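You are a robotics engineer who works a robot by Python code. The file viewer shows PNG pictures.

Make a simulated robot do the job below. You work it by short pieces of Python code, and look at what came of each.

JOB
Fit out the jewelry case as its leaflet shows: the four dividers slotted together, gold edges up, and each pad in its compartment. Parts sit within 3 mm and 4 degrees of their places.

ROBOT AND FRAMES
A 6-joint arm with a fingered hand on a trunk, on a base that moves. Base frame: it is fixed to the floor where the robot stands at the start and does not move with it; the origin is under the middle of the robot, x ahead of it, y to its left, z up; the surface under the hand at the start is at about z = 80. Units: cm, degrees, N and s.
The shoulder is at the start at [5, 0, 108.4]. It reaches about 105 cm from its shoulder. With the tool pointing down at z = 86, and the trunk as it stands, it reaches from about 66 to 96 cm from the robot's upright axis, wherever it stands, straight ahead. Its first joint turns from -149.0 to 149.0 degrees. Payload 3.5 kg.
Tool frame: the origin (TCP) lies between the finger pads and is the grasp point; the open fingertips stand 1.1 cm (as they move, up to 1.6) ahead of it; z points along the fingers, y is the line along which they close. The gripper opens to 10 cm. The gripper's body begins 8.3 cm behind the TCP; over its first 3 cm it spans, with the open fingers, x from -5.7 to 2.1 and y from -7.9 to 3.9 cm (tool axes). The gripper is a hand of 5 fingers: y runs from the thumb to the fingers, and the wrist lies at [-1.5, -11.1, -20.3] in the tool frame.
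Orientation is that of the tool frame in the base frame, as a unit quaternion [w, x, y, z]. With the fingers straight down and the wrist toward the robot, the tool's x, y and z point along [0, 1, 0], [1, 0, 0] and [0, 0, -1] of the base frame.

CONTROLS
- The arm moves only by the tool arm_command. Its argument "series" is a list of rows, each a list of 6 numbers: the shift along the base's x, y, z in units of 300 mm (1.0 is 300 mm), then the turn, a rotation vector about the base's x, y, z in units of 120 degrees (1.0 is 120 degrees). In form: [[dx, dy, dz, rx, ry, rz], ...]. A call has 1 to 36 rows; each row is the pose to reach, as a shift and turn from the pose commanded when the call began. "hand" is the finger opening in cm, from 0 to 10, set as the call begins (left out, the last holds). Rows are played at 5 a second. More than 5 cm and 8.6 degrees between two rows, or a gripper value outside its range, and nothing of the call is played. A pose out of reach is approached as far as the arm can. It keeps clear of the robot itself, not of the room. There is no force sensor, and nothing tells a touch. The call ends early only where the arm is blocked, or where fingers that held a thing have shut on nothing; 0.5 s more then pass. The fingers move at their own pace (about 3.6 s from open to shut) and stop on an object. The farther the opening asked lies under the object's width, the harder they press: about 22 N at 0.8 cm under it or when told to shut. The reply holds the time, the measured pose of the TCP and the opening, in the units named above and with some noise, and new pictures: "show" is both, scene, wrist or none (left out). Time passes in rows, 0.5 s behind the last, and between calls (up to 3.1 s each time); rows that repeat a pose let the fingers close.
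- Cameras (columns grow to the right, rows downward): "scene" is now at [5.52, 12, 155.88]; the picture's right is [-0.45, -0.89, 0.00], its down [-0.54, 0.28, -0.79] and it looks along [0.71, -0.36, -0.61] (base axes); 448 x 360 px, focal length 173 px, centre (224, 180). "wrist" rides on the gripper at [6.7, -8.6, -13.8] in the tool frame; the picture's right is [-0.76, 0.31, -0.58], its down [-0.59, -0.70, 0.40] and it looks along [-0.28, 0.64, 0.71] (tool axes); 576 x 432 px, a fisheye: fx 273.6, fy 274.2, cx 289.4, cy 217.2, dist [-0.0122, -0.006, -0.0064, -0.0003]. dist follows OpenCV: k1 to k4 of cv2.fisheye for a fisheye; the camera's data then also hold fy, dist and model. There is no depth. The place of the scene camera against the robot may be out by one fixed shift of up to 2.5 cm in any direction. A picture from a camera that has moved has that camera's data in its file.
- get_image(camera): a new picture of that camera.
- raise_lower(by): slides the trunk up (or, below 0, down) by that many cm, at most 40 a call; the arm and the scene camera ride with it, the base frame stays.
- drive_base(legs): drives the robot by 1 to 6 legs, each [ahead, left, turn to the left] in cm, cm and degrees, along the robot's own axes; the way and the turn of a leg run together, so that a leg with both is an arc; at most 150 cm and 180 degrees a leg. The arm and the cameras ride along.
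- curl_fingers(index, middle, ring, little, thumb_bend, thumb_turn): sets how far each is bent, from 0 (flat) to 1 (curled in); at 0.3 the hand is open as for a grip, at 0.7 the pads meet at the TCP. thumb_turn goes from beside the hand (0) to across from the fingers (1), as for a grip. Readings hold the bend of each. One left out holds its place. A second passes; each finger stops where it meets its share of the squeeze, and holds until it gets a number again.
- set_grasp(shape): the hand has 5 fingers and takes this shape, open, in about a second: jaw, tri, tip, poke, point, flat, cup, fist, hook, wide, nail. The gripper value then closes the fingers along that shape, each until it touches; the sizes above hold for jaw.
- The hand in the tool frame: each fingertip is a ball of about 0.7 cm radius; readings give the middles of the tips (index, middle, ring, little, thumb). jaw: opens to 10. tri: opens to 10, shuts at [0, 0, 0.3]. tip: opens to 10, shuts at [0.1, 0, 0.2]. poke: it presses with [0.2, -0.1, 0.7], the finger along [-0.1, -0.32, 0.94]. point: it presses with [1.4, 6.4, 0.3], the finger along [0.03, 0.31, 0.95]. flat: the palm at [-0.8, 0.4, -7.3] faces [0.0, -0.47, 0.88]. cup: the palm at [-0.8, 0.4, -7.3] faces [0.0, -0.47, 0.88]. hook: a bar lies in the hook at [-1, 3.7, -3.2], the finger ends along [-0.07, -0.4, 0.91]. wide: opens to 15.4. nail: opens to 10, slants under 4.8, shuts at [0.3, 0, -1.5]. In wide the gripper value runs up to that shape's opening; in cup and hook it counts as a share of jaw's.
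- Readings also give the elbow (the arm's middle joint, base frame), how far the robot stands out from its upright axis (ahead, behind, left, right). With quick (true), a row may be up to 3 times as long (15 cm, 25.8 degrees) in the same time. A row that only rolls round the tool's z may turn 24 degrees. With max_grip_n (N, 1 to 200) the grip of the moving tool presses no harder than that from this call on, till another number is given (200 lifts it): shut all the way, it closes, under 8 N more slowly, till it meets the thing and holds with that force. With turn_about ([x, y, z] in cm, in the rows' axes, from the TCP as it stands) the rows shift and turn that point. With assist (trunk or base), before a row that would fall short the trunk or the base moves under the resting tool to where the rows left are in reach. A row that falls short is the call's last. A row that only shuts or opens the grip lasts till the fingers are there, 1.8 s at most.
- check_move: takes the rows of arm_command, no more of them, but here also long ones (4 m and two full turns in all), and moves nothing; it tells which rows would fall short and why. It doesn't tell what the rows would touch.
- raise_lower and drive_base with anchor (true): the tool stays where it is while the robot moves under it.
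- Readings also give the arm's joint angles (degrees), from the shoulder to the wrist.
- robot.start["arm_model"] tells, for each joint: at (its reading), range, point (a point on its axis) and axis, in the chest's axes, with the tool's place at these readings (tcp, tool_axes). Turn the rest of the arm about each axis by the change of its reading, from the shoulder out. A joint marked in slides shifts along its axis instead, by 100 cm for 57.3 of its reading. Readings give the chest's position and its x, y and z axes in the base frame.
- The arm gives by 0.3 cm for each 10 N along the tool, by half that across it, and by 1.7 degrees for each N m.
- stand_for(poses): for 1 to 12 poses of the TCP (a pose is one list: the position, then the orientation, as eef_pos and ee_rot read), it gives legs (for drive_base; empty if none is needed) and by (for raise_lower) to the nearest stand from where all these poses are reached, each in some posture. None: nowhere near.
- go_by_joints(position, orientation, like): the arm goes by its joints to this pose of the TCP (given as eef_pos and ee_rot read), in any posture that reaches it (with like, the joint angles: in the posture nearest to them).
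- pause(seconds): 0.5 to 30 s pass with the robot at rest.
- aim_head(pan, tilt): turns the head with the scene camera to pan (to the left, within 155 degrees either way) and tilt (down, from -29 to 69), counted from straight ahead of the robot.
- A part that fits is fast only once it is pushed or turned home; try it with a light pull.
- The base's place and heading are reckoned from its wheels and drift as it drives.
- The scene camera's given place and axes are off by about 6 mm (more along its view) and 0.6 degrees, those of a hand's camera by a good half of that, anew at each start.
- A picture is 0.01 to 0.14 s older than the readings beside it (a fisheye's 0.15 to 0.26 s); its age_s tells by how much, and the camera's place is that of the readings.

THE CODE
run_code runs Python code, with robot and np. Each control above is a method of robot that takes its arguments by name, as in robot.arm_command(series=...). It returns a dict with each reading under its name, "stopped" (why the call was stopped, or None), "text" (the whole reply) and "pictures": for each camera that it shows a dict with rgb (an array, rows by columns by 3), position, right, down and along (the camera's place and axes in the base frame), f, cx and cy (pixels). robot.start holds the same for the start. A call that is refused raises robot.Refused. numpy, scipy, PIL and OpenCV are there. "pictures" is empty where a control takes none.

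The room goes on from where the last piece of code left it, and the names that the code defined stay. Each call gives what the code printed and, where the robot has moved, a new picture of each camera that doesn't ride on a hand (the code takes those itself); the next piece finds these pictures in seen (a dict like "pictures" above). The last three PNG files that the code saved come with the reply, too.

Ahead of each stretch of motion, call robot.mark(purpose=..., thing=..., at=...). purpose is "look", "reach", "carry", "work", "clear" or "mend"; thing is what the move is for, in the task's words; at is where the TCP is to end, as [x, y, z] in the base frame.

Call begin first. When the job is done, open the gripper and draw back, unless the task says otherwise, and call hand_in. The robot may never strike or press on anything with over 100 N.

Request:
begin()

```text
The code runs in /workdir/runs/start0.
t: 0.0
eef_pos: [73.17, -13.65, 108.68]
ee_rot: [0.0, 0.708, 0.707, -0.001]
finger_gap: 9.98
shape: jaw
bend: [0.3, 0.3, 0.3, 0.3, 0.3, 0.98]
fingertips: [[0.63, 5.47, -0.04], [-1.14, 5.68, 0.44], [-2.84, 5.69, 0.1], [-4.29, 5.33, -2.06], [0.01, -5.78, 0.29]]
joint angles: [14.9, 109.3, 0.0, 8.2, 9.3, -73.4, -14.7]
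elbow: [52.88, -12.59, 125.56]
trunk travel left (down, up): [-57.9, 13.1]
robot x, y, heading: [-0.21, 0.16, -0.1]
stands out: [80.2, 31.0, 31.0, 31.0]
chest position: [0.09, 0.06, 108.33]
chest axes: [[1.0, 0.0, -0.0008], [0.0, 1.0, -0.0003], [0.0008, 0.0003, 1.0]]
head pan, tilt: [-27.0, 37.5]
at 0 s; pictures: scene
```

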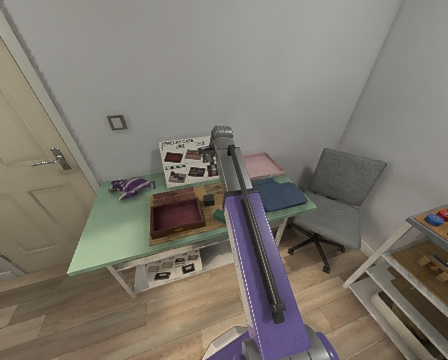

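```python
from PIL import Image
import cv2
print(robot.start.keys())
print(robot.start['arm_model'])
s=robot.get_image(camera='scene'); w=robot.get_image(camera='wrist')
print(s['text']); print(w['text'])
S=s['pictures']['scene']; W=w['pictures']['wrist']
print({k:v for k,v in S.items() if k!='rgb'});print({k:v for k,v in W.items() if k!='rgb'})
Image.fromarray(S['rgb']).crop((90,110,330,270)).resize((1440,960),Image.BICUBIC).save('s.png')
Image.fromarray(W['rgb']).resize((1152,864),Image.BICUBIC).save('w.png')
```

```text
dict_keys(['stopped', 'text', 't', 'eef_pos', 'ee_rot', 'finger_gap', 'shape', 'bend', 'fingertips', 'joint angles', 'elbow', 'trunk travel left (down, up)', 'robot x, y, heading', 'stands out', 'chest position', 'chest axes', 'head pan, tilt', 'pictures', 'arm_model'])
{'at': [14.92, 109.3, 0.0, 8.24, 9.3, -73.45, -14.69], 'range': [[-147.0, 147.0], [38.0, 138.0], [0.0, 0.0], [0.0, 19.0], [-164.0, 164.0], [-115.0, 115.0], [-172.0, 172.0]], 'point': [[4.92, -0.03, -12.96], [4.91, -0.03, 0.04], [37.73, -8.79, 11.96], [52.67, -12.77, 17.39], [52.67, -12.77, 17.39], [61.78, -15.2, 20.7], [65.7, -15.2, 15.51]], 'axis': [[0.0008, 0.0003, -1.0], [-0.2575, -0.9663, -0.0005], [0.0, 0.0, 0.0], [0.9117, -0.2431, 0.3312], [0.9117, -0.2431, 0.3312], [-0.2024, -0.9673, -0.153], [0.6025, 0.0001, -0.7981]], 'slides': [False, False, False, True, False, False, False], 'tcp': [72.92, -13.7, 0.41], 'tool_axes': [[0.0, 1.0, 0.0002], [1.0, -0.0001, 0.0008], [0.0008, 0.0002, -1.0]]}
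taken
taken
{'position': array([  5.52,  12.  , 155.88]), 'right': array([-4.544e-01, -8.908e-01,  6.000e-04]), 'down': array([-0.5429,  0.2763, -0.7931]), 'along': array([ 0.7063, -0.3607, -0.6091]), 'f': 172.9, 'cx': 224.0, 'cy': 180.0, 'age_s': 0.046}
{'position': array([ 64.5 ,  -7.02, 122.34]), 'right': array([ 0.3082, -0.7568,  0.5765]), 'down': array([-0.7032, -0.5893, -0.3978]), 'along': array([ 0.6408, -0.2829, -0.7138]), 'f': 273.6, 'cx': 289.4, 'cy': 217.2, 'fy': 274.2, 'dist': array([-0.0122, -0.006 , -0.0064, -0.0003]), 'model': 'fisheye', 'age_s': 0.176}
at 0 s; pictures: s.png, w.png
```

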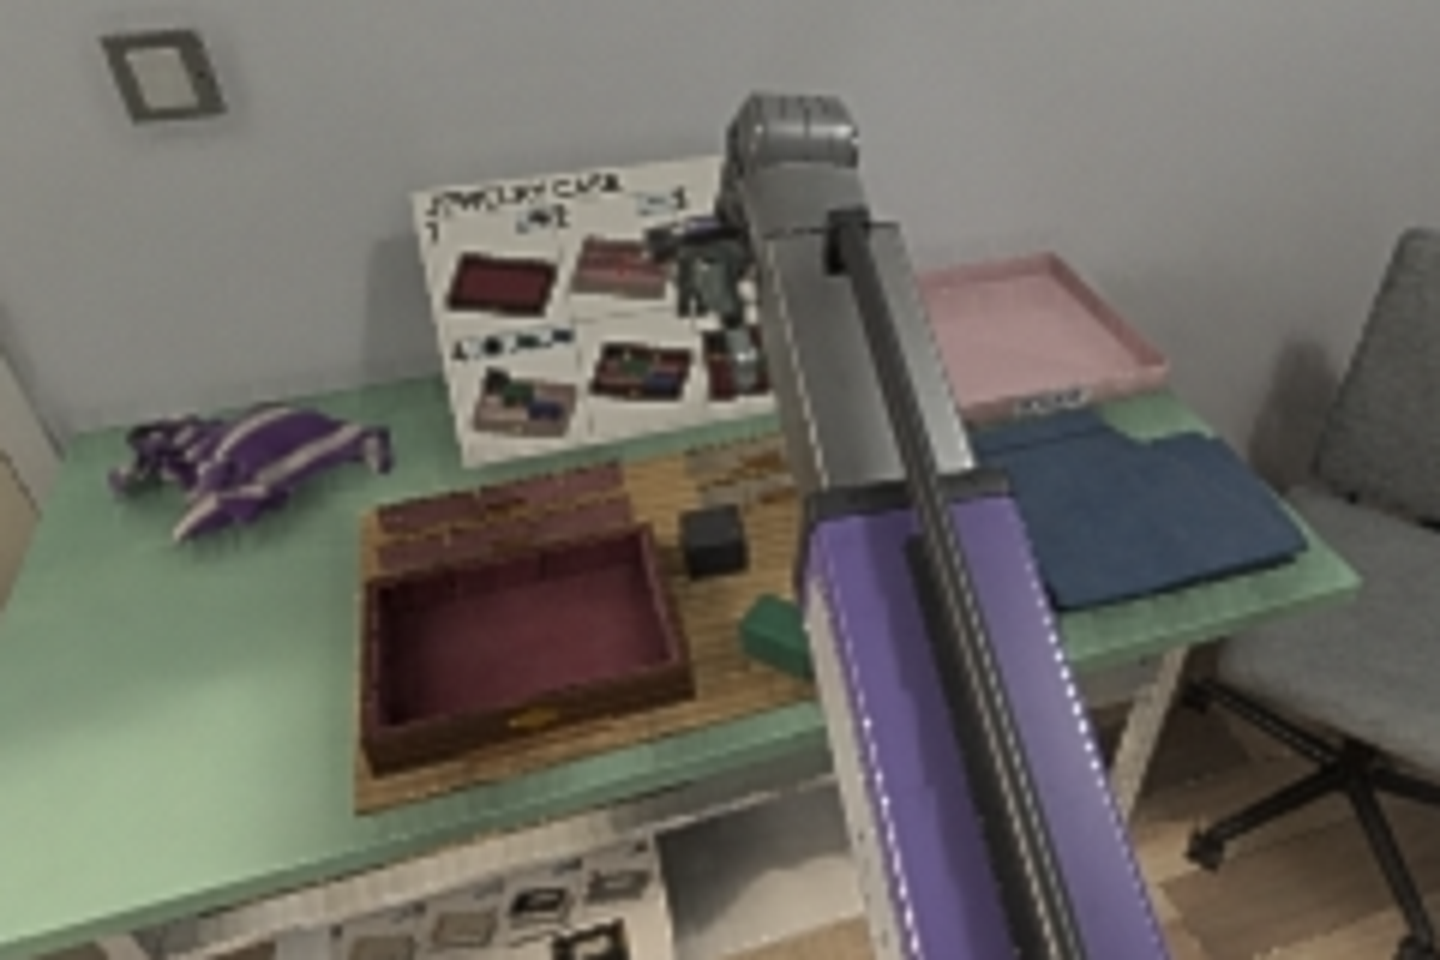

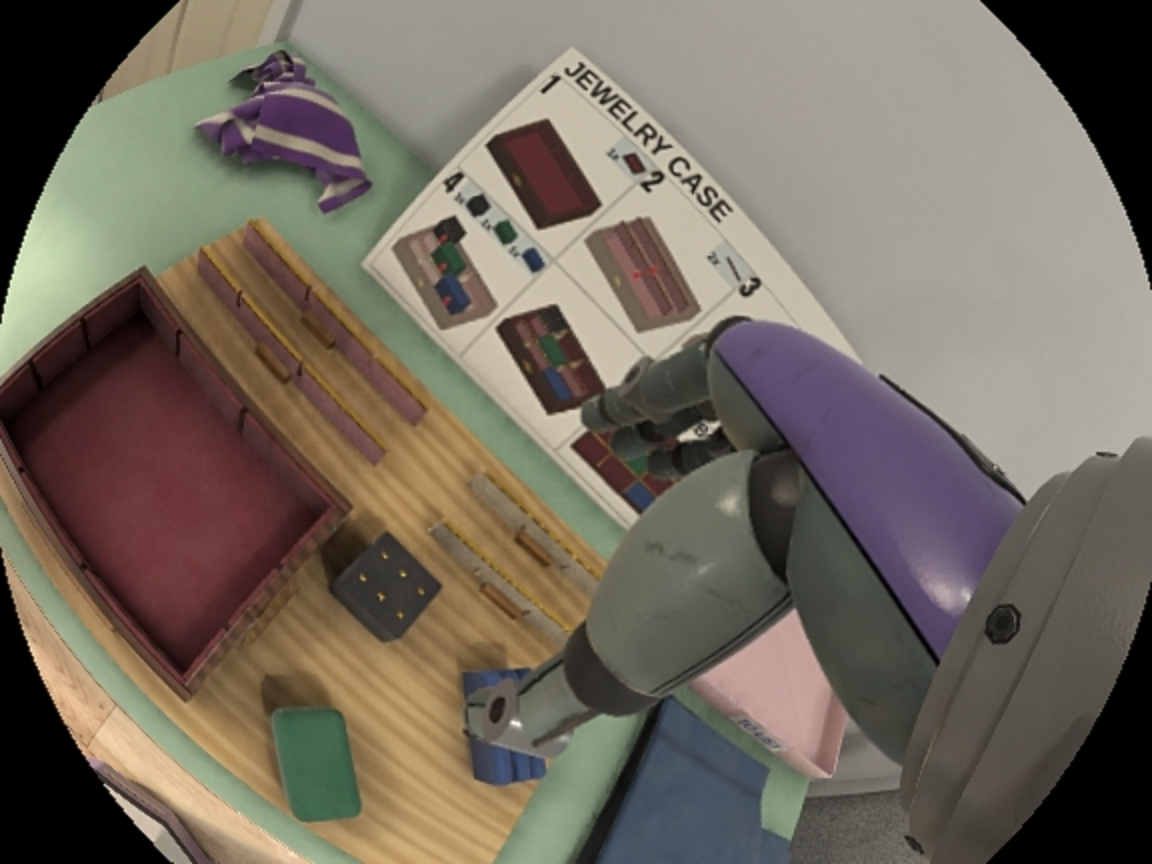

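```python
from scipy.spatial.transform import Rotation as Rot
def camR(C): return np.array([C['right'],C['down'],C['along']],float)
def proj(C,P):
    P=np.asarray(P,float); q=(P-C['position'])@camR(C).T
    if C.get('model')=='fisheye':
        r=np.hypot(q[...,0],q[...,1]); th=np.arctan2(r,q[...,2]); k=C['dist']
        td=th*(1+k[0]*th**2+k[1]*th**4+k[2]*th**6+k[3]*th**8)
        s=td/np.maximum(r,1e-9)
        return np.stack([C['cx']+C['f']*s*q[...,0],C['cy']+C['fy']*s*q[...,1]],-1)
    return np.stack([C['cx']+C['f']*q[...,0]/q[...,2],C['cy']+C['f']*q[...,1]/q[...,2]],-1)
def ray(C,uv):
    u,v=uv
    if C.get('model')=='fisheye':
        x=(u-C['cx'])/C['f']; y=(v-C['cy'])/C['fy']; td=np.hypot(x,y); th=td;k=C['dist']
        for i in range(30): th=td/(1+k[0]*th**2+k[1]*th**4+k[2]*th**6+k[3]*th**8)
        d=np.array([x/td*np.sin(th),y/td*np.sin(th),np.cos(th)])
    else:
        d=np.array([(u-C['cx'])/C['f'],(v-C['cy'])/C['f'],1]); d/=np.linalg.norm(d)
    return d@camR(C)
def onz(C,uv,z):
    d=ray(C,uv); return C['position']+d*(z-C['position'][2])/d[2]
def tri(obs):
    A=np.zeros((3,3));b=np.zeros(3)
    for C,uv in obs:
        d=ray(C,uv);M=np.eye(3)-np.outer(d,d);A+=M;b+=M@C['position']
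    p=np.linalg.solve(A,b)
    return p,[np.round(proj(C,p)-uv,1) for C,uv in obs]
def ortho(C,z,xr,yr,ppc=20,grid=True,img=None):
    xs=np.arange(xr[1],xr[0],-1/ppc); ys=np.arange(yr[1],yr[0],-1/ppc)
    X,Y=np.meshgrid(xs,ys,indexing='ij'); P=np.stack([X,Y,np.full_like(X,z)],-1)
    uv=proj(C,P).astype(np.float32)
    im=cv2.remap(C['rgb'] if img is None else img,uv[...,0],uv[...,1],cv2.INTER_CUBIC)
    im=np.ascontiguousarray(im)
    if grid:
        st=5 if ppc<35 else 1 if ppc>55 else 2
        for x in np.arange(np.ceil(xr[0]/st)*st,xr[1],st):
            r=int(round((xr[1]-x)*ppc)); cv2.putText(im,'%g'%x,(2,r+4),0,0.45,(255,255,0),1)
            for y in np.arange(np.ceil(yr[0]/st)*st,yr[1],st):
                c=int(round((yr[1]-y)*ppc)); cv2.drawMarker(im,(c,r),(0,255,255),cv2.MARKER_CROSS,5,1)
        for y in np.arange(np.ceil(yr[0]/st)*st,yr[1],st):
            c=int(round((yr[1]-y)*ppc)); cv2.putText(im,'%g'%y,(c-8,12),0,0.45,(255,255,0),1)
    return im
def view(C,target,fov=40,size=(1100,850),up=(0,0,1),img=None):
    a=np.asarray(target,float)-C['position'];a/=np.linalg.norm(a)
    r=np.cross(a,up);r/=np.linalg.norm(r);d=np.cross(a,r)
    f=size[0]/2/np.tan(np.radians(fov/2))
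    U,V=np.meshgrid(np.arange(size[0])-size[0]/2,np.arange(size[1])-size[1]/2)
    P=C['position']+a+U[...,None]/f*r+V[...,None]/f*d
    uv=proj(C,P).astype(np.float32)
    im=cv2.remap(C['rgb'] if img is None else img,uv[...,0],uv[...,1],cv2.INTER_CUBIC)
    return dict(rgb=np.ascontiguousarray(im),position=C['position'],right=r,down=d,along=a,f=f,cx=size[0]/2,cy=size[1]/2)
def save(im,n): Image.fromarray(im).save(n)
def avg(cam,n=6):
    L=[robot.get_image(camera=cam)['pictures'][cam] for i in range(n)]
    C=dict(L[-1]); C['rgb']=np.mean([l['rgb'].astype(float) for l in L],0).round().astype(np.uint8)
    for k in ['position','right','down','along']: C[k]=np.mean([l[k] for l in L],0)
    return C
W0=avg('wrist',8); S0=avg('scene',8)
print(W0['position'],S0['position'])
save(ortho(W0,81,(45,100),(-40,25),18),'a.png')
save(ortho(S0,81,(45,100),(-40,25),18),'b.png')
V=view(W0,W0['position']+ray(W0,(300,140)),fov=60,size=(1400,1100)); save(V['rgb'],'c.png')
```

```text
[ 64.5   -7.02 122.34] [  5.52  12.   155.88]
at 0 s; pictures: a.png, b.png, c.png
```

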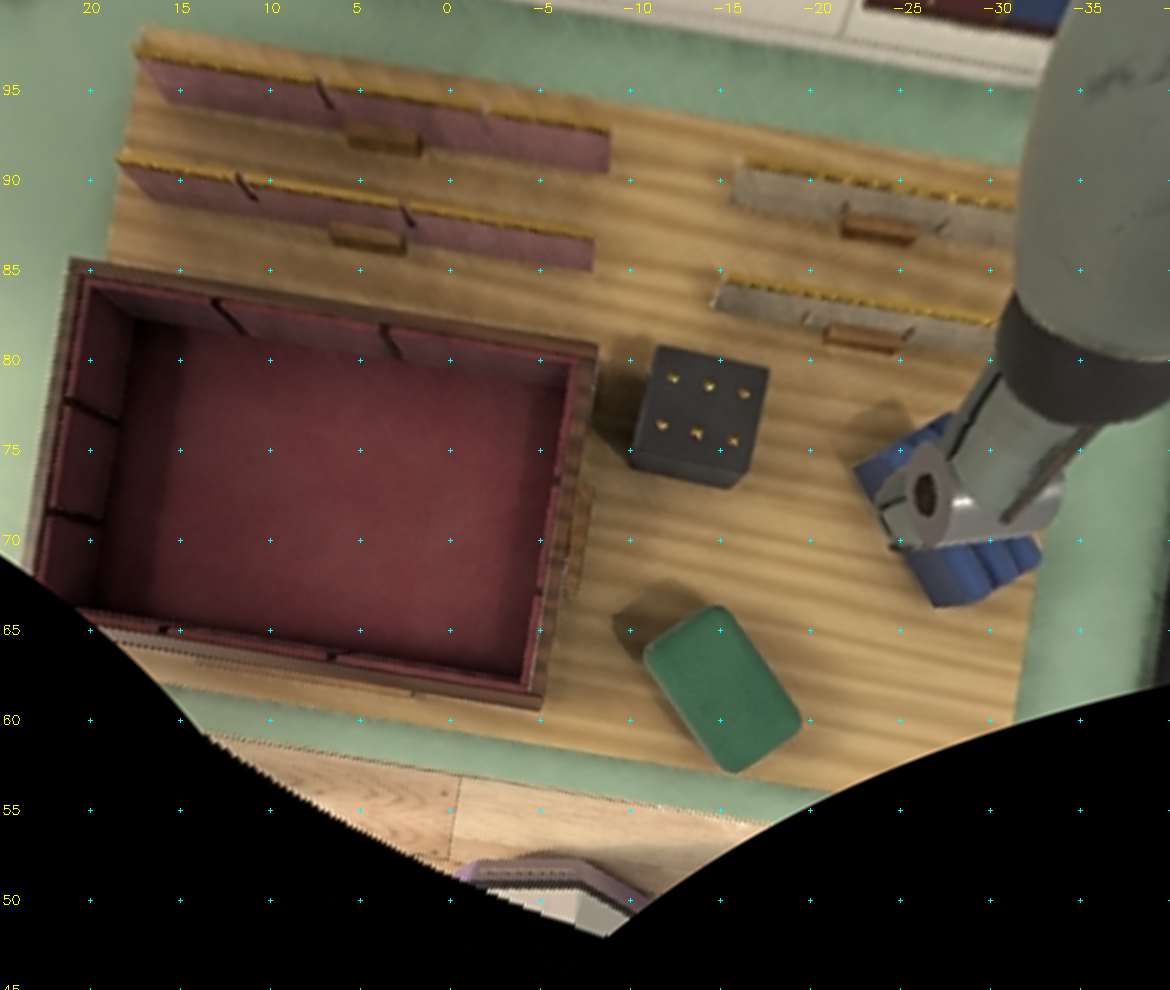

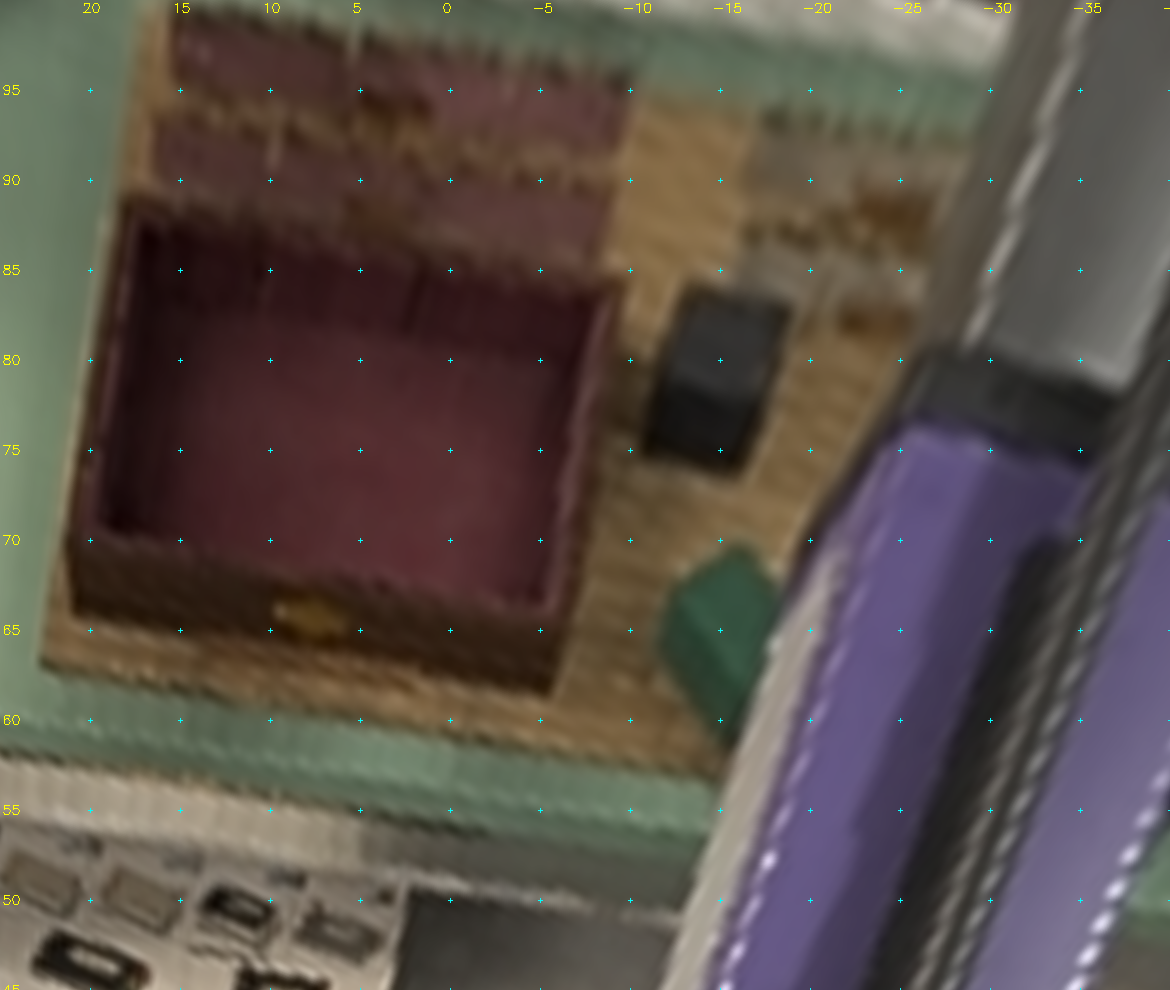

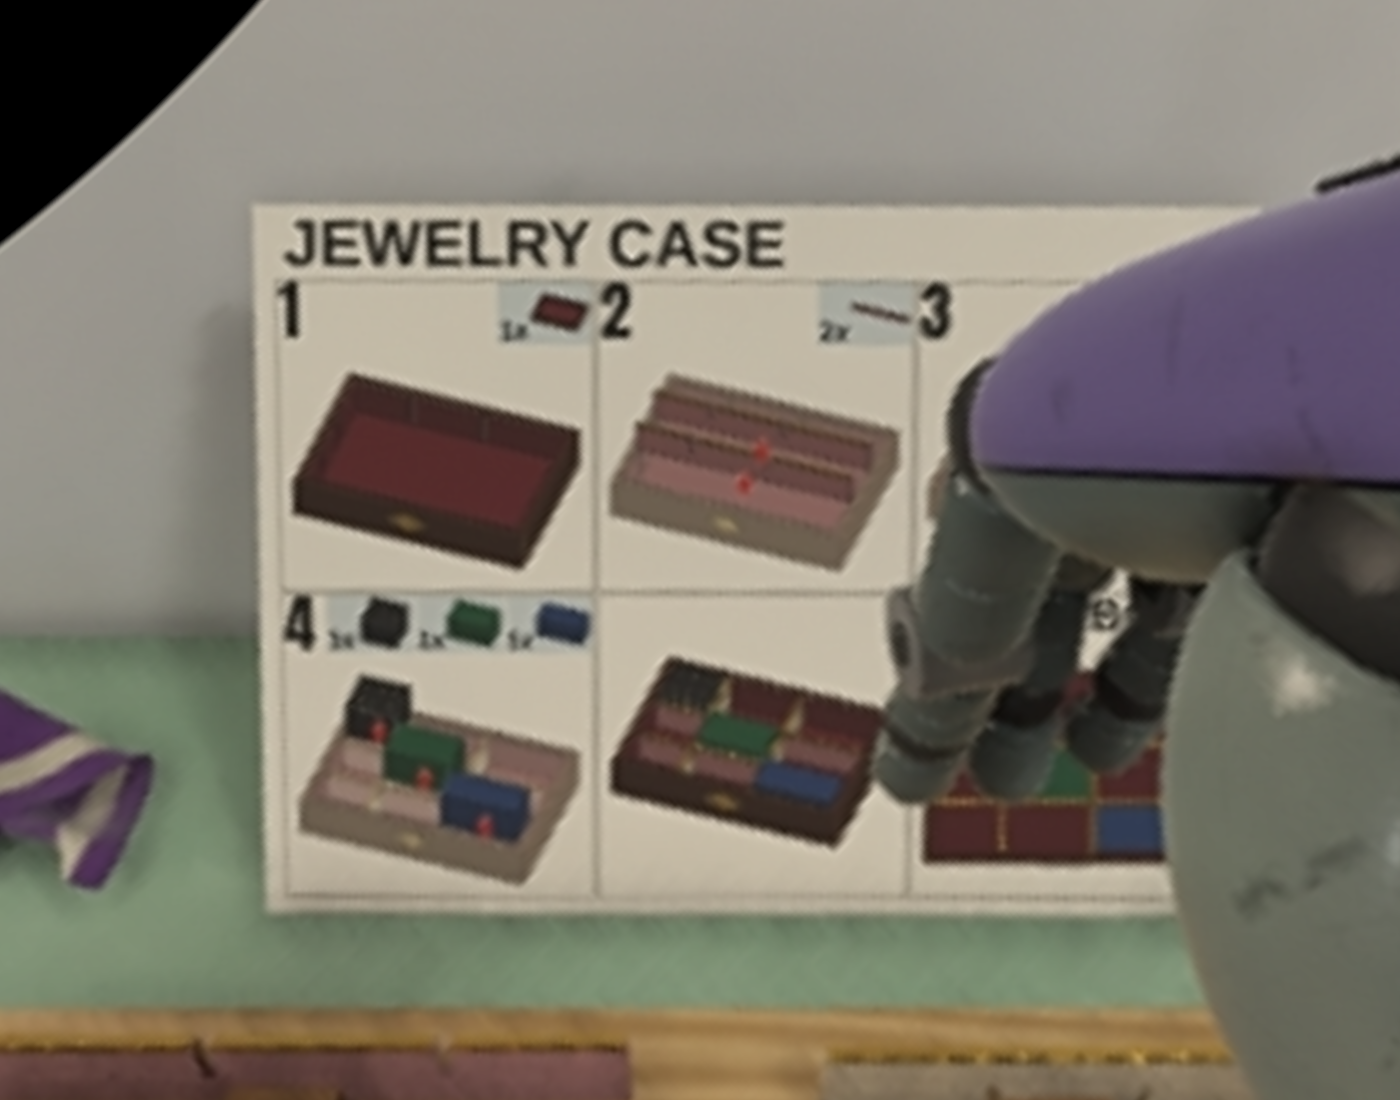

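```python
V1=view(W0,(80,7,82),fov=50,size=(1400,1100),up=(1,-0.16,0)); save(V1['rgb'],'a.png')
V2=view(W0,(78,-20,82),fov=45,size=(1400,1100),up=(1,-0.16,0)); save(V2['rgb'],'b.png')
V3=view(S0,(85,-8,85),fov=40,size=(1400,1100)); save(V3['rgb'],'c.png')
```

```text
at 0 s; pictures: a.png, b.png, c.png
```

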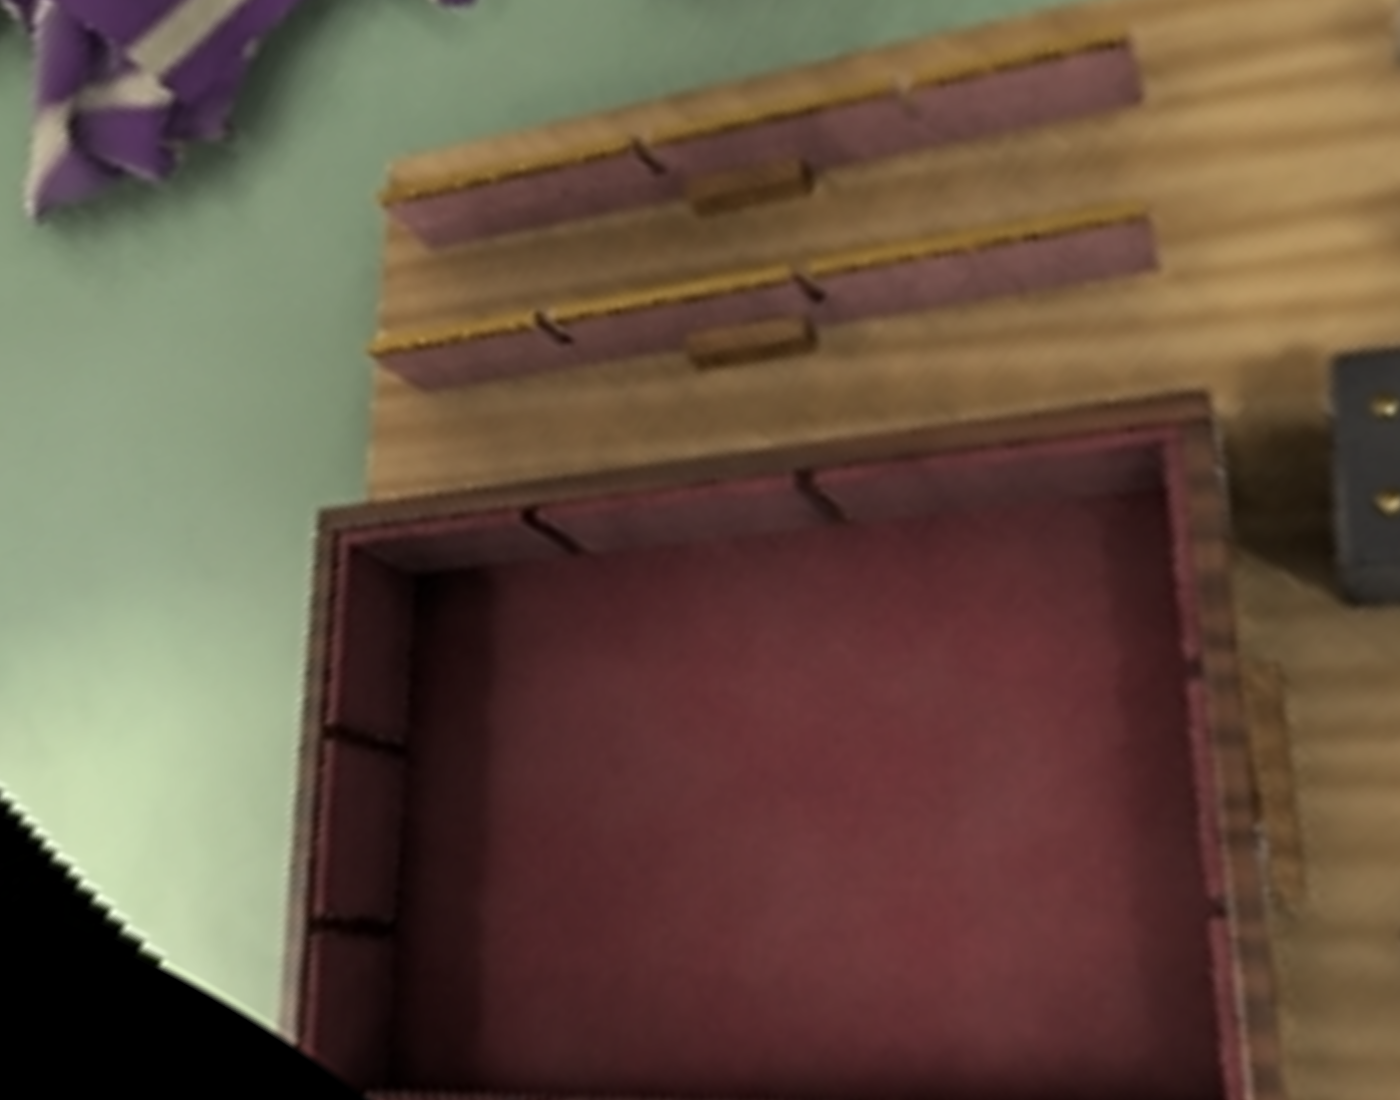

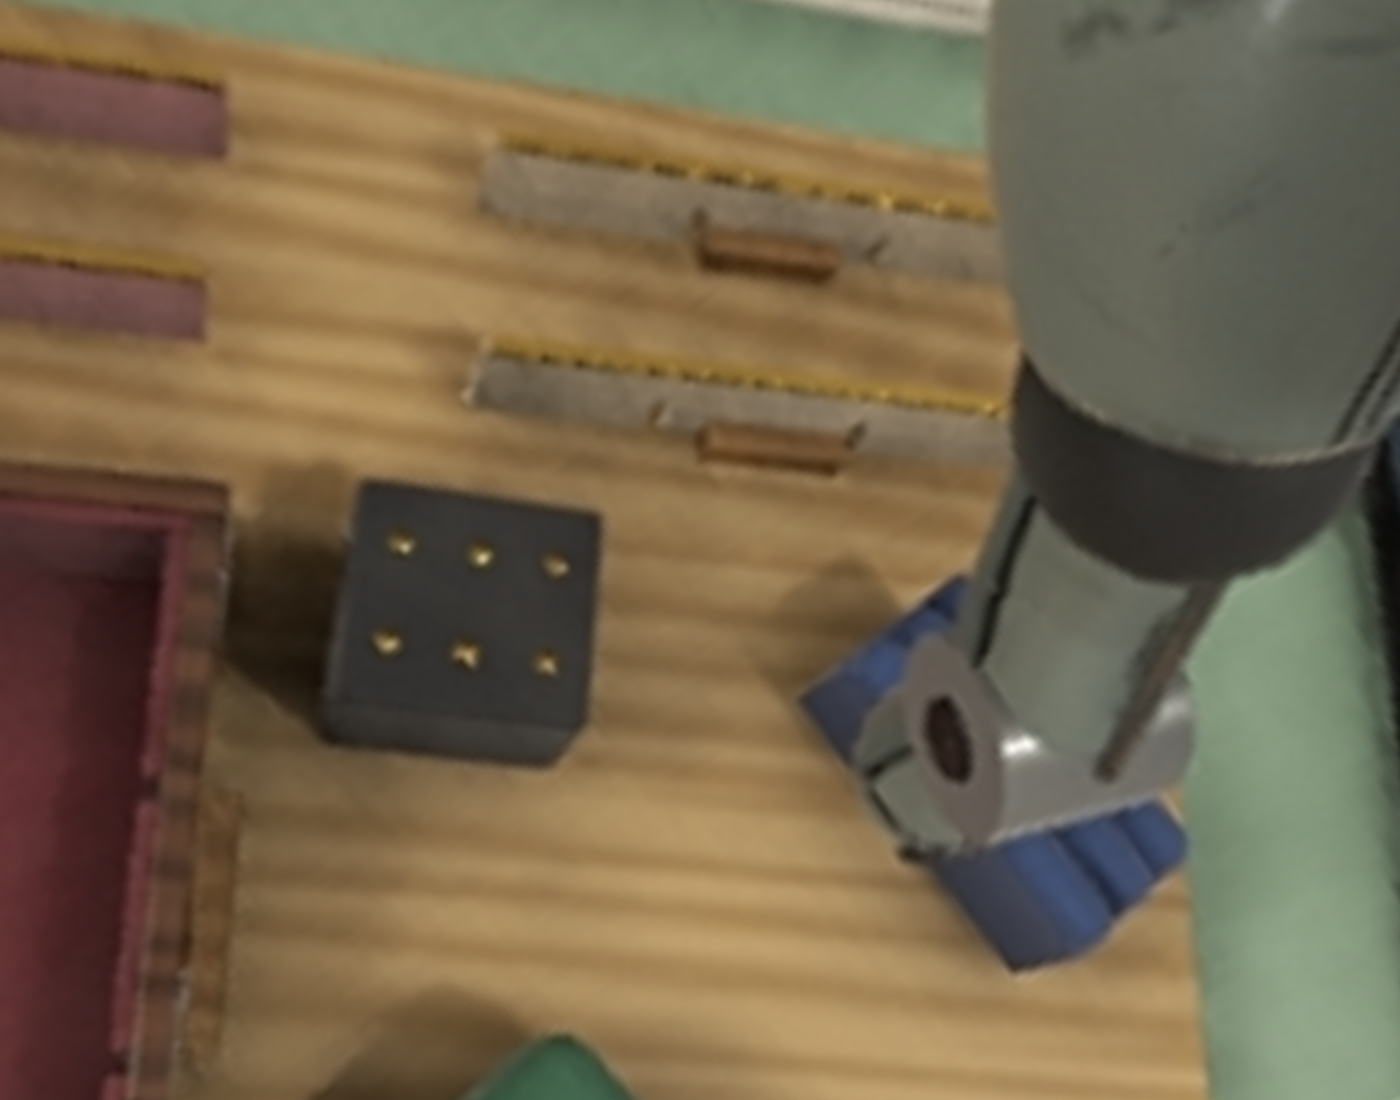

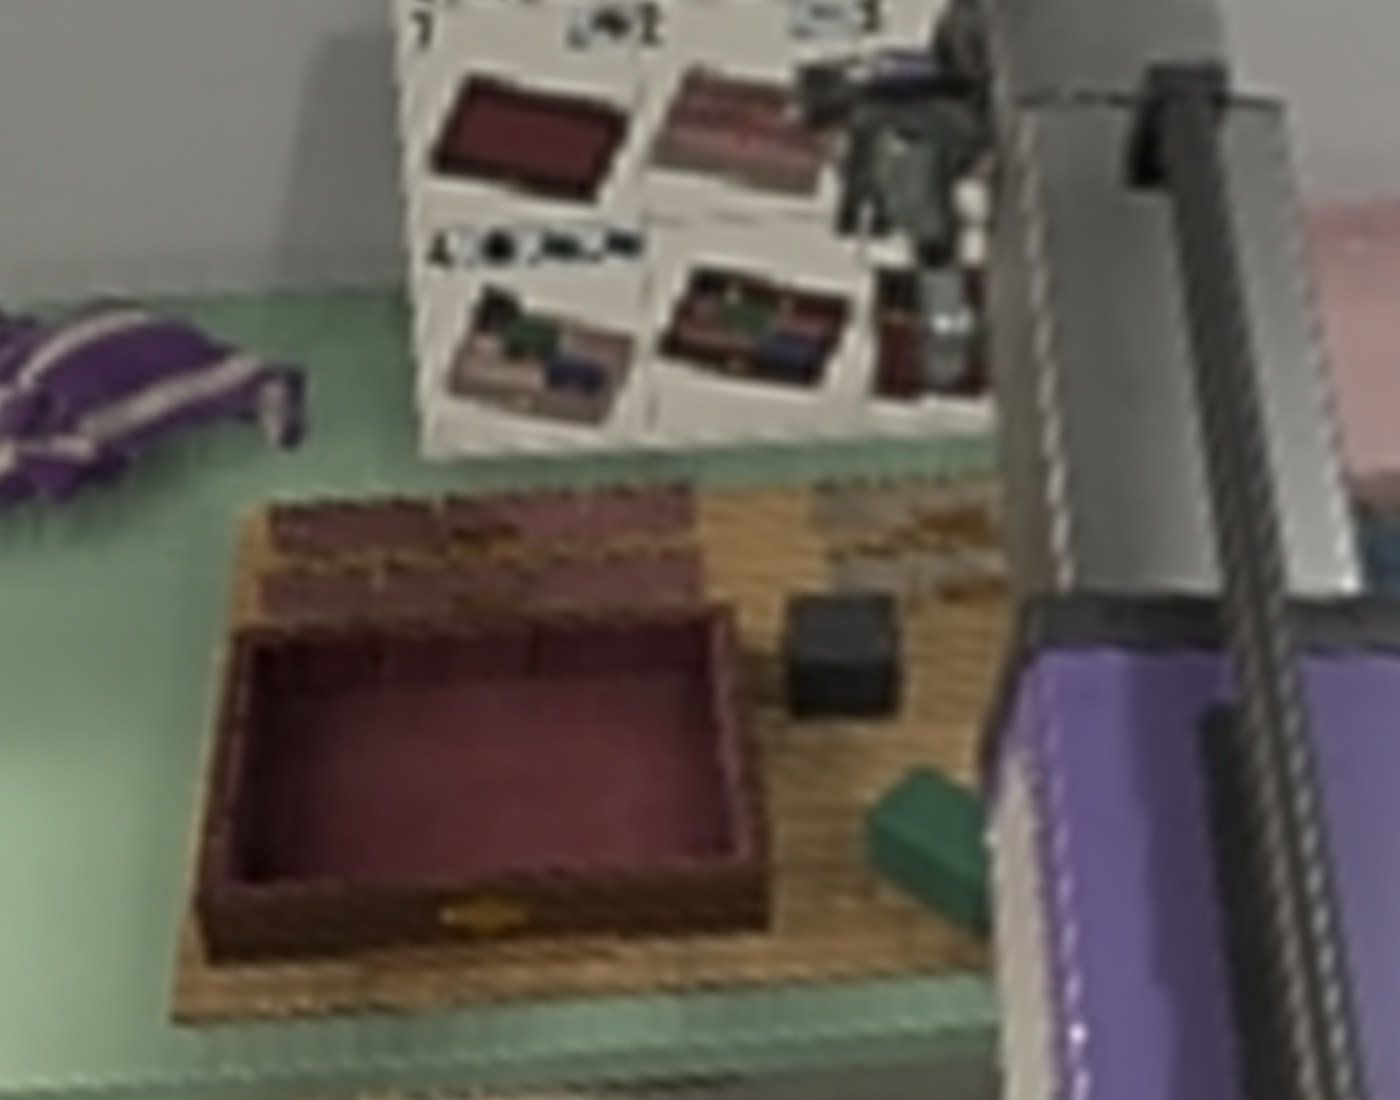

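```python
pairs={'case far-left top':((319,511),(232,625)),'case far-right top':((1208,392),(735,603)),
'floor far-left':((413,575),(262,688)),'A right top':((1150,207),(697,549)),'B right top':((1130,37),(696,484)),'B left top':((380,198),(268,506)),'A left top':((368,349),(258,568)),'board FL':((393,161),(243,508))}
for k,(a,b) in pairs.items(): print(k,*tri([(V1,a),(V3,b)]))
print('black top FL',*tri([(V2,(362,481)),(V3,(795,596))]))
print('black bot NL',*tri([(V2,(323,742)),(V3,(790,719))]))
print('black top NR',*tri([(V2,(585,724)),(V3,(902,661))]))
# kinematic model
AM=robot.start['arm_model']
from scipy.optimize import least_squares
def fk(q):
    T=np.eye(4)
    for i in range(7):
        a=np.array(AM['axis'][i]);p=np.array(AM['point'][i]);d=q[i]-AM['at'][i]
        M=np.eye(4)
        if AM['slides'][i]: M[:3,3]=a*d*100/57.3
        elif np.linalg.norm(a)>0:
            R=Rot.from_rotvec(a/np.linalg.norm(a)*np.radians(d)).as_matrix();M[:3,:3]=R;M[:3,3]=p-R@p
        T=T@M
    return T[:3,:3]@np.array(AM['tcp'])+T[:3,3], T[:3,:3]@np.array(AM['tool_axes']).T
R0=np.array([[0,1,0],[1,0,0],[0,0,-1.]]).T
def Rz(a): return Rot.from_euler('z',a,degrees=True).as_matrix()
def Ryaw(psi): return Rz(psi)@R0
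def ik(p,R,chest,q0=None):
    q0=np.array(AM['at'] if q0 is None else q0,float); idx=[0,1,3,4,5,6]
    def f(x):
        q=q0.copy();q[idx]=x;pp,RR=fk(q)
        return np.r_[pp+chest-p,30*Rot.from_matrix(RR@R.T).as_rotvec()]
    r=least_squares(f,q0[idx]);q=q0.copy();q[idx]=r.x;return q
np.set_printoptions(precision=2,suppress=True,linewidth=150)
for chest in [(0,0,108.3),(0,0,121),(8,0,121),(8,-15,121)]:
    print(chest)
    for name,p,psis in [('B',(92.5,3.7,84),[-9]),('near groove',(69,7,90),[-9,30,60,90,120,150,171]),('near groove',(69,7,90),[-9,-40,-70,-100,-130,-160,-189]),('near groove low',(69,7,84),[-9,30,60,90,120,150,171]),('short',(73,10,90),[-9,30,60,81]),('short',(73,10,90),[-9,-30,-60,-99])]:
        q=None
        for ps in psis: q=ik(np.array(p),Ryaw(ps),np.array(chest),q)
        print('  ',name,ps,q)
```

```text
case far-left top [83.1349065  17.66875689 86.4638964 ] [array([-8.7, -5.3]), array([4. , 4.2])]
case far-right top [78.51084276 -8.1620178  86.70313186] [array([5.5, 0.6]), array([-2.3, -0.4])]
floor far-left [81.7266028  16.7097185  82.93384096] [array([-8.7, -4.7]), array([4.4, 4. ])]
A right top [84.62113888 -7.87076131 85.37311826] [array([-5.5, -0.7]), array([2.4, 0.6])]
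B right top [88.81467155 -8.69470496 86.66597612] [array([1.1, 0.2]), array([-0.5, -0.2])]
B left top [93.99876278 15.15371506 85.41772255] [array([-6.2, -4.7]), array([2.6, 3.4])]
A left top [88.64196423 16.08835733 85.44178456] [array([-7.2, -4.9]), array([3.2, 3.7])]
board FL [98.26287987 16.69443476 81.96585702] [array([-9.7, -7.6]), array([4.4, 5.8])]
black top FL [ 78.50059018 -11.26484312  86.53633022] [array([15.1,  4.2]), array([-6.4, -0.5])]
black bot NL [73.72264193 -9.99924501 82.15675468] [array([4.1, 0.9]), array([-1.8, -0.1])]
black top NR [ 72.67755799 -15.54467448  86.07827981] [array([8.1, 0.7]), array([-3.5,  0.5])]
(0, 0, 108.3)
   B -9 [ -3.    86.93   0.    16.38  -9.28 -50.95  15.49]
   near groove 171 [  -5.14   91.44    0.     15.84   10.62 -127.17 -162.15]
   near groove -189 [  -5.14   91.44    0.     15.84   10.62 -127.17  197.85]
   near groove low 171 [  -5.14   86.89    0.     15.88   10.05 -122.7  -163.15]
   short 81 [  1.    91.61   0.    11.38  36.65 -86.53 -82.61]
   short -99 [ -17.27   91.52    0.     13.53  -34.31 -106.76  110.6 ]
(0, 0, 121)
   B -9 [ -2.99  77.6    0.    17.35 -10.83 -41.77  17.74]
   near groove 171 [  -5.14   81.87    0.     16.26    9.55 -117.75 -164.14]
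   near groove -189 [  -5.14   81.87    0.     16.26    9.55 -117.75  195.86]
   near groove low 171 [  -5.14   77.47    0.     16.87    9.21 -113.41 -164.94]
   short 81 [  1.    80.96   0.    11.85  37.52 -78.02 -89.09]
   short -99 [-17.27  81.42   0.    13.97 -33.06 -98.34 116.33]
(8, 0, 121)
   B -9 [ -3.34  76.22   0.    12.89 -11.45 -40.47  18.65]
   near groove 171 [  -5.75   80.93    0.     11.75    9.87 -116.73 -163.65]
   near groove -189 [  -5.75   80.93    0.     11.75    9.87 -116.73  196.35]
   near groove low 171 [  -5.74   76.05    0.     12.43    9.5  -111.92 -164.56]
   short 81 [  1.14  79.78   0.     7.33  37.68 -77.17 -89.93]
   short -99 [-19.4   80.42   0.     9.67 -32.38 -98.64 118.66]
(8, -15, 121)
   B -9 [-15.53  76.67   0.    14.27 -20.98 -44.26  35.37]
   near groove 171 [ -17.93   81.32    0.     13.5    17.39 -114.25 -150.59]
   near groove -189 [ -17.93   81.32    0.     13.5    17.39 -114.25  209.41]
   near groove low 171 [ -17.93   76.64    0.     14.15   16.84 -109.78 -152.08]
   short 81 [-13.    80.03   0.     8.21  36.73 -68.92 -78.19]
   short -99 [ -31.     81.28    0.     13.3   -28.53 -105.19  128.3 ]
at 0 s; pictures: none, as the robot has not moved
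```

```python
for uv in [(291,250),(327,271),(347,286),(134,296),(280,262),(400,355)]: print(uv,onz(S0,uv,0))
for uv in [(68,272),(316,206)]: print(uv,onz(S0,uv,80))
tests=[('B',(91,3.5,84),[-9]),('Bup',(91,3.5,91),[-9]),('near groove',(69,7,90),[-9,30,60,90,120,150,171]),('near groove',(69,7,93),[-9,30,60,90,120,150,171]),('near groove low',(69,7,84),[-9,30,60,90,120,150,171]),
('short L',(73,11,90),[-9,30,60,81]),('short L',(73,11,90),[-9,-30,-60,-99]),('short L',(73,11,84),[-9,-30,-60,-99]),('C',(81,-22,84),[-9]),('green',(62,-14.5,84),[-9,-55]),('green',(62,-14.5,92),[-9,-55]),('green',(62,-14.5,92),[-9,35]),('blue',(71,-26,92),[-9,-55]),('blue',(71,-26,92),[-9,35]),('blue place',(65,0,90),[-9]),('black',(76,-13,90),[-9])]
for chest in [(3,-25,121),(3,-30,121),(6,-30,121),(4,-35,121)]:
    print(chest)
    for name,p,psis in tests:
        q=None
        for ps in psis: q=ik(np.array(p),Ryaw(ps),np.array(chest),q)
        print('  ',name,p,ps,q)
a=robot.get_image(camera='wrist')['pictures']['wrist']['rgb'].astype(float);b=robot.get_image(camera='wrist')['pictures']['wrist']['rgb'].astype(float)
print((a-b).std())
```

```text
(291, 250) [ 57.55 -87.57   0.  ]
(327, 271) [  28.29 -101.31    0.  ]
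(347, 286) [  12.67 -105.46    0.  ]
(134, 296) [84.53 51.38  0.  ]
(280, 262) [ 53.25 -70.     0.  ]
(400, 355) [-28.25 -97.11   0.  ]
(68, 272) [66.38 55.4  80.  ]
(316, 206) [ 45.42 -70.67  80.  ]
(3, -25, 121)
   B (91, 3.5, 84) -9 [-21.83  77.75   0.    17.89 -24.67 -47.64  42.69]
   Bup (91, 3.5, 91) -9 [-21.83  82.78   0.    17.21 -22.96 -52.24  40.03]
   near groove (69, 7, 90) 171 [ -23.72   82.21    0.     18.17   20.74 -113.22 -144.35]
   near groove (69, 7, 93) 171 [ -23.72   84.35    0.     17.97   21.08 -115.22 -143.51]
   near groove low (69, 7, 84) 171 [ -23.72   77.98    0.     18.76   20.17 -109.26 -145.94]
   short L (73, 11, 90) 81 [-20.95  81.15   0.    12.74  35.06 -65.23 -70.58]
   short L (73, 11, 90) -99 [ -35.87   82.37    0.     19.11  -26.7  -108.4   132.24]
   short L (73, 11, 84) -99 [ -35.87   78.22    0.     19.69  -26.15 -104.69  134.16]
   C (81, -22, 84) -9 [ -3.05  74.83   0.     9.27 -11.51 -39.06  18.65]
   green (62, -14.5, 84) -55 [-22.01  71.49   0.     2.78 -39.37 -67.59  91.25]
   green (62, -14.5, 92) -55 [-22.01  80.06   0.     1.66 -37.52 -74.32  85.61]
   green (62, -14.5, 92) 35 [ -3.66  79.18   0.    -0.71  24.44 -49.14 -42.51]
   blue (71, -26, 92) -55 [ -7.48  81.07   0.     4.95 -35.59 -66.56  72.77]
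   blue (71, -26, 92) 35 [  8.89  81.01   0.     4.69  30.02 -56.45 -55.26]
   blue place (65, 0, 90) -9 [-28.88  78.36   0.     3.14 -28.27 -51.27  50.44]
   black (76, -13, 90) -9 [-12.2   79.49   0.     6.4  -17.67 -45.84  29.71]
(3, -30, 121)
   B (91, 3.5, 84) -9 [-25.19  78.05   0.    19.   -26.48 -49.32  46.46]
   Bup (91, 3.5, 91) -9 [-25.19  82.96   0.    18.34 -24.79 -53.75  43.75]
   near groove (69, 7, 90) 171 [ -26.96   82.41    0.     19.39   22.45 -112.23 -141.04]
   near groove (69, 7, 93) 171 [ -26.96   84.5     0.     19.19   22.8  -114.16 -140.17]
   near groove low (69, 7, 84) 171 [ -26.96   78.29    0.     19.96   21.88 -108.41 -142.7 ]
   short L (73, 11, 90) 81 [-24.7   81.39   0.    13.84  34.09 -63.32 -67.04]
   short L (73, 11, 90) -99 [ -38.65   82.64    0.     20.83  -25.52 -109.85  134.73]
   short L (73, 11, 84) -99 [ -38.65   78.64    0.     21.39  -24.96 -106.24  136.52]
   C (81, -22, 84) -9 [ -7.63  74.94   0.     9.53 -15.49 -40.2   25.36]
   green (62, -14.5, 84) -55 [-27.1   72.17   0.     3.92 -39.03 -71.19  94.8 ]
   green (62, -14.5, 92) -55 [-27.1   80.45   0.     2.83 -37.6  -77.68  89.47]
   green (62, -14.5, 92) 35 [ -9.81  79.31   0.    -0.38  20.52 -46.95 -34.93]
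   blue (71, -26, 92) -55 [-12.49  81.21   0.     5.44 -36.4  -69.57  77.  ]
   blue (71, -26, 92) 35 [  3.73  80.92   0.     4.38  27.76 -53.91 -49.88]
   blue place (65, 0, 90) -9 [-33.45  78.89   0.     4.59 -30.16 -53.92  55.04]
   black (76, -13, 90) -9 [-16.92  79.71   0.     7.11 -20.88 -47.57  35.63]
(6, -30, 121)
   B (91, 3.5, 84) -9 [-26.14  77.64   0.    17.49 -27.15 -49.38  47.8 ]
   Bup (91, 3.5, 91) -9 [-26.14  82.71   0.    16.81 -25.37 -53.93  44.94]
   near groove (69, 7, 90) 171 [ -27.95   82.16    0.     17.87   22.91 -111.61 -140.17]
   near groove (69, 7, 93) 171 [ -27.95   84.32    0.     17.67   23.26 -113.6  -139.25]
   near groove low (69, 7, 84) 171 [ -27.95   77.91    0.     18.47   22.33 -107.69 -141.9 ]
   short L (73, 11, 90) 81 [-25.75  81.06   0.    12.31  33.91 -62.47 -66.29]
   short L (73, 11, 90) -99 [ -39.97   82.43    0.     19.52  -24.88 -110.22  136.08]
   short L (73, 11, 84) -99 [ -39.97   78.32    0.     20.09  -24.31 -106.49  137.88]
   C (81, -22, 84) -9 [ -8.02  74.22   0.     7.89 -16.05 -39.62  26.22]
   green (62, -14.5, 84) -55 [-28.68  71.29   0.     2.47 -39.12 -71.45  96.62]
   green (62, -14.5, 92) -55 [-28.68  79.95   0.     1.33 -37.66 -78.24  91.05]
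   green (62, -14.5, 92) 35 [-10.49  78.61   0.    -2.04  20.29 -46.06 -34.41]
   blue (71, -26, 92) -55 [-13.18  80.74   0.     3.79 -36.6  -69.6   77.88]
   blue (71, -26, 92) 35 [  3.94  80.41   0.     2.69  28.04 -53.55 -50.41]
   blue place (65, 0, 90) -9 [-35.25  78.39   0.     3.2  -31.09 -54.38  57.24]
   black (76, -13, 90) -9 [-17.8   79.2    0.     5.49 -21.63 -47.42  36.98]
(4, -35, 121)
   B (91, 3.5, 84) -9 [-28.7   78.24   0.    19.77 -28.22 -51.08  50.32]
   Bup (91, 3.5, 91) -9 [-28.7   83.07   0.    19.13 -26.56 -55.37  47.54]
   near groove (69, 7, 90) 171 [ -30.36   82.55    0.     20.25   24.15 -111.02 -137.65]
   near groove (69, 7, 93) 171 [ -30.36   84.6     0.     20.06   24.49 -112.89 -136.74]
   near groove low (69, 7, 84) 171 [ -30.36   78.5     0.     20.81   23.58 -107.31 -139.38]
   short L (73, 11, 90) 81 [-28.61  81.55   0.    14.61  32.93 -61.31 -63.3 ]
   short L (73, 11, 90) -99 [ -41.66   82.85    0.     22.23  -24.15 -111.3   137.53]
   short L (73, 11, 84) -99 [ -41.66   78.95    0.     22.77  -23.59 -107.74  139.21]
   C (81, -22, 84) -9 [-12.32  74.91   0.     9.46 -19.28 -41.53  31.98]
   green (62, -14.5, 84) -55 [-32.33  72.67   0.     4.8  -38.54 -74.7   98.53]
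   green (62, -14.5, 92) -55 [-32.33  80.73   0.     3.74 -37.48 -81.05  93.46]
   green (62, -14.5, 92) 35 [-16.09  79.34   0.    -0.3   16.01 -45.04 -26.77]
   blue (71, -26, 92) -55 [-17.6   81.26   0.     5.63 -37.   -72.63  81.25]
   blue (71, -26, 92) 35 [ -1.52  80.73   0.     3.76  25.12 -51.44 -44.15]
   blue place (65, 0, 90) -9 [-38.19  79.3    0.     5.78 -31.89 -56.67  59.65]
   black (76, -13, 90) -9 [-21.76  79.83   0.     7.51 -23.87 -49.5   41.45]
2.884271526707909
at 0 s; pictures: none, as the robot has not moved
```

```python
robot.mark(purpose='reach',thing='long dividers (one stand for the whole job)',at=[79.7,-41.6,121.4])
r=robot.drive_base(legs=[[6.5,-28,0]]); print(r['text'])
W1=avg('wrist',8)
r=robot.raise_lower(by=12.7); print(r['text'])
W2=avg('wrist',8); S2=avg('scene',8)
def big(C,s=2): return cv2.resize(C['rgb'],None,fx=s,fy=s,interpolation=cv2.INTER_CUBIC)
save(big(W1),'a.png'); save(big(W2),'b.png')
save(view(W1,(103,-22,90),fov=70,size=(1400,1100))['rgb'],'c.png')
```

```text
t: 2.0
eef_pos: [79.29, -41.45, 108.74]
ee_rot: [-0.001, 0.708, 0.706, -0.001]
finger_gap: 9.98
shape: jaw
bend: [0.3, 0.3, 0.3, 0.3, 0.3, 0.98]
fingertips: [[0.63, 5.47, -0.04], [-1.14, 5.68, 0.44], [-2.84, 5.69, 0.1], [-4.29, 5.33, -2.06], [0.01, -5.78, 0.29]]
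joint angles: [14.9, 109.3, 0.0, 8.2, 9.3, -73.5, -14.7]
elbow: [58.73, -40.43, 125.74]
trunk travel left (down, up): [-57.9, 13.1]
robot x, y, heading: [6.33, -27.81, -0.2]
stands out: [80.2, 33.3, 31.0, 31.0]
chest position: [6.29, -27.48, 108.3]
chest axes: [[1.0, -0.0035, -0.0008], [0.0035, 1.0, -0.0008], [0.0008, 0.0008, 1.0]]
head pan, tilt: [-27.0, 37.5]
t: 4.1
eef_pos: [79.27, -41.42, 121.26]
ee_rot: [-0.001, 0.708, 0.706, -0.001]
finger_gap: 9.98
shape: jaw
bend: [0.3, 0.3, 0.3, 0.3, 0.3, 0.98]
fingertips: [[0.63, 5.47, -0.04], [-1.14, 5.68, 0.44], [-2.84, 5.69, 0.1], [-4.29, 5.33, -2.06], [0.01, -5.78, 0.29]]
joint angles: [14.9, 109.2, 0.0, 8.2, 9.3, -73.3, -14.7]
elbow: [58.75, -40.69, 138.69]
trunk travel left (down, up): [-70.6, 0.4]
robot x, y, heading: [6.33, -27.78, -0.2]
stands out: [80.1, 33.3, 31.0, 31.0]
chest position: [6.34, -27.58, 121.21]
chest axes: [[1.0, -0.0035, -0.0008], [0.0035, 1.0, -0.0003], [0.0008, 0.0003, 1.0]]
head pan, tilt: [-27.0, 37.5]
at 4 s; pictures: scene, a.png, b.png, c.png
```

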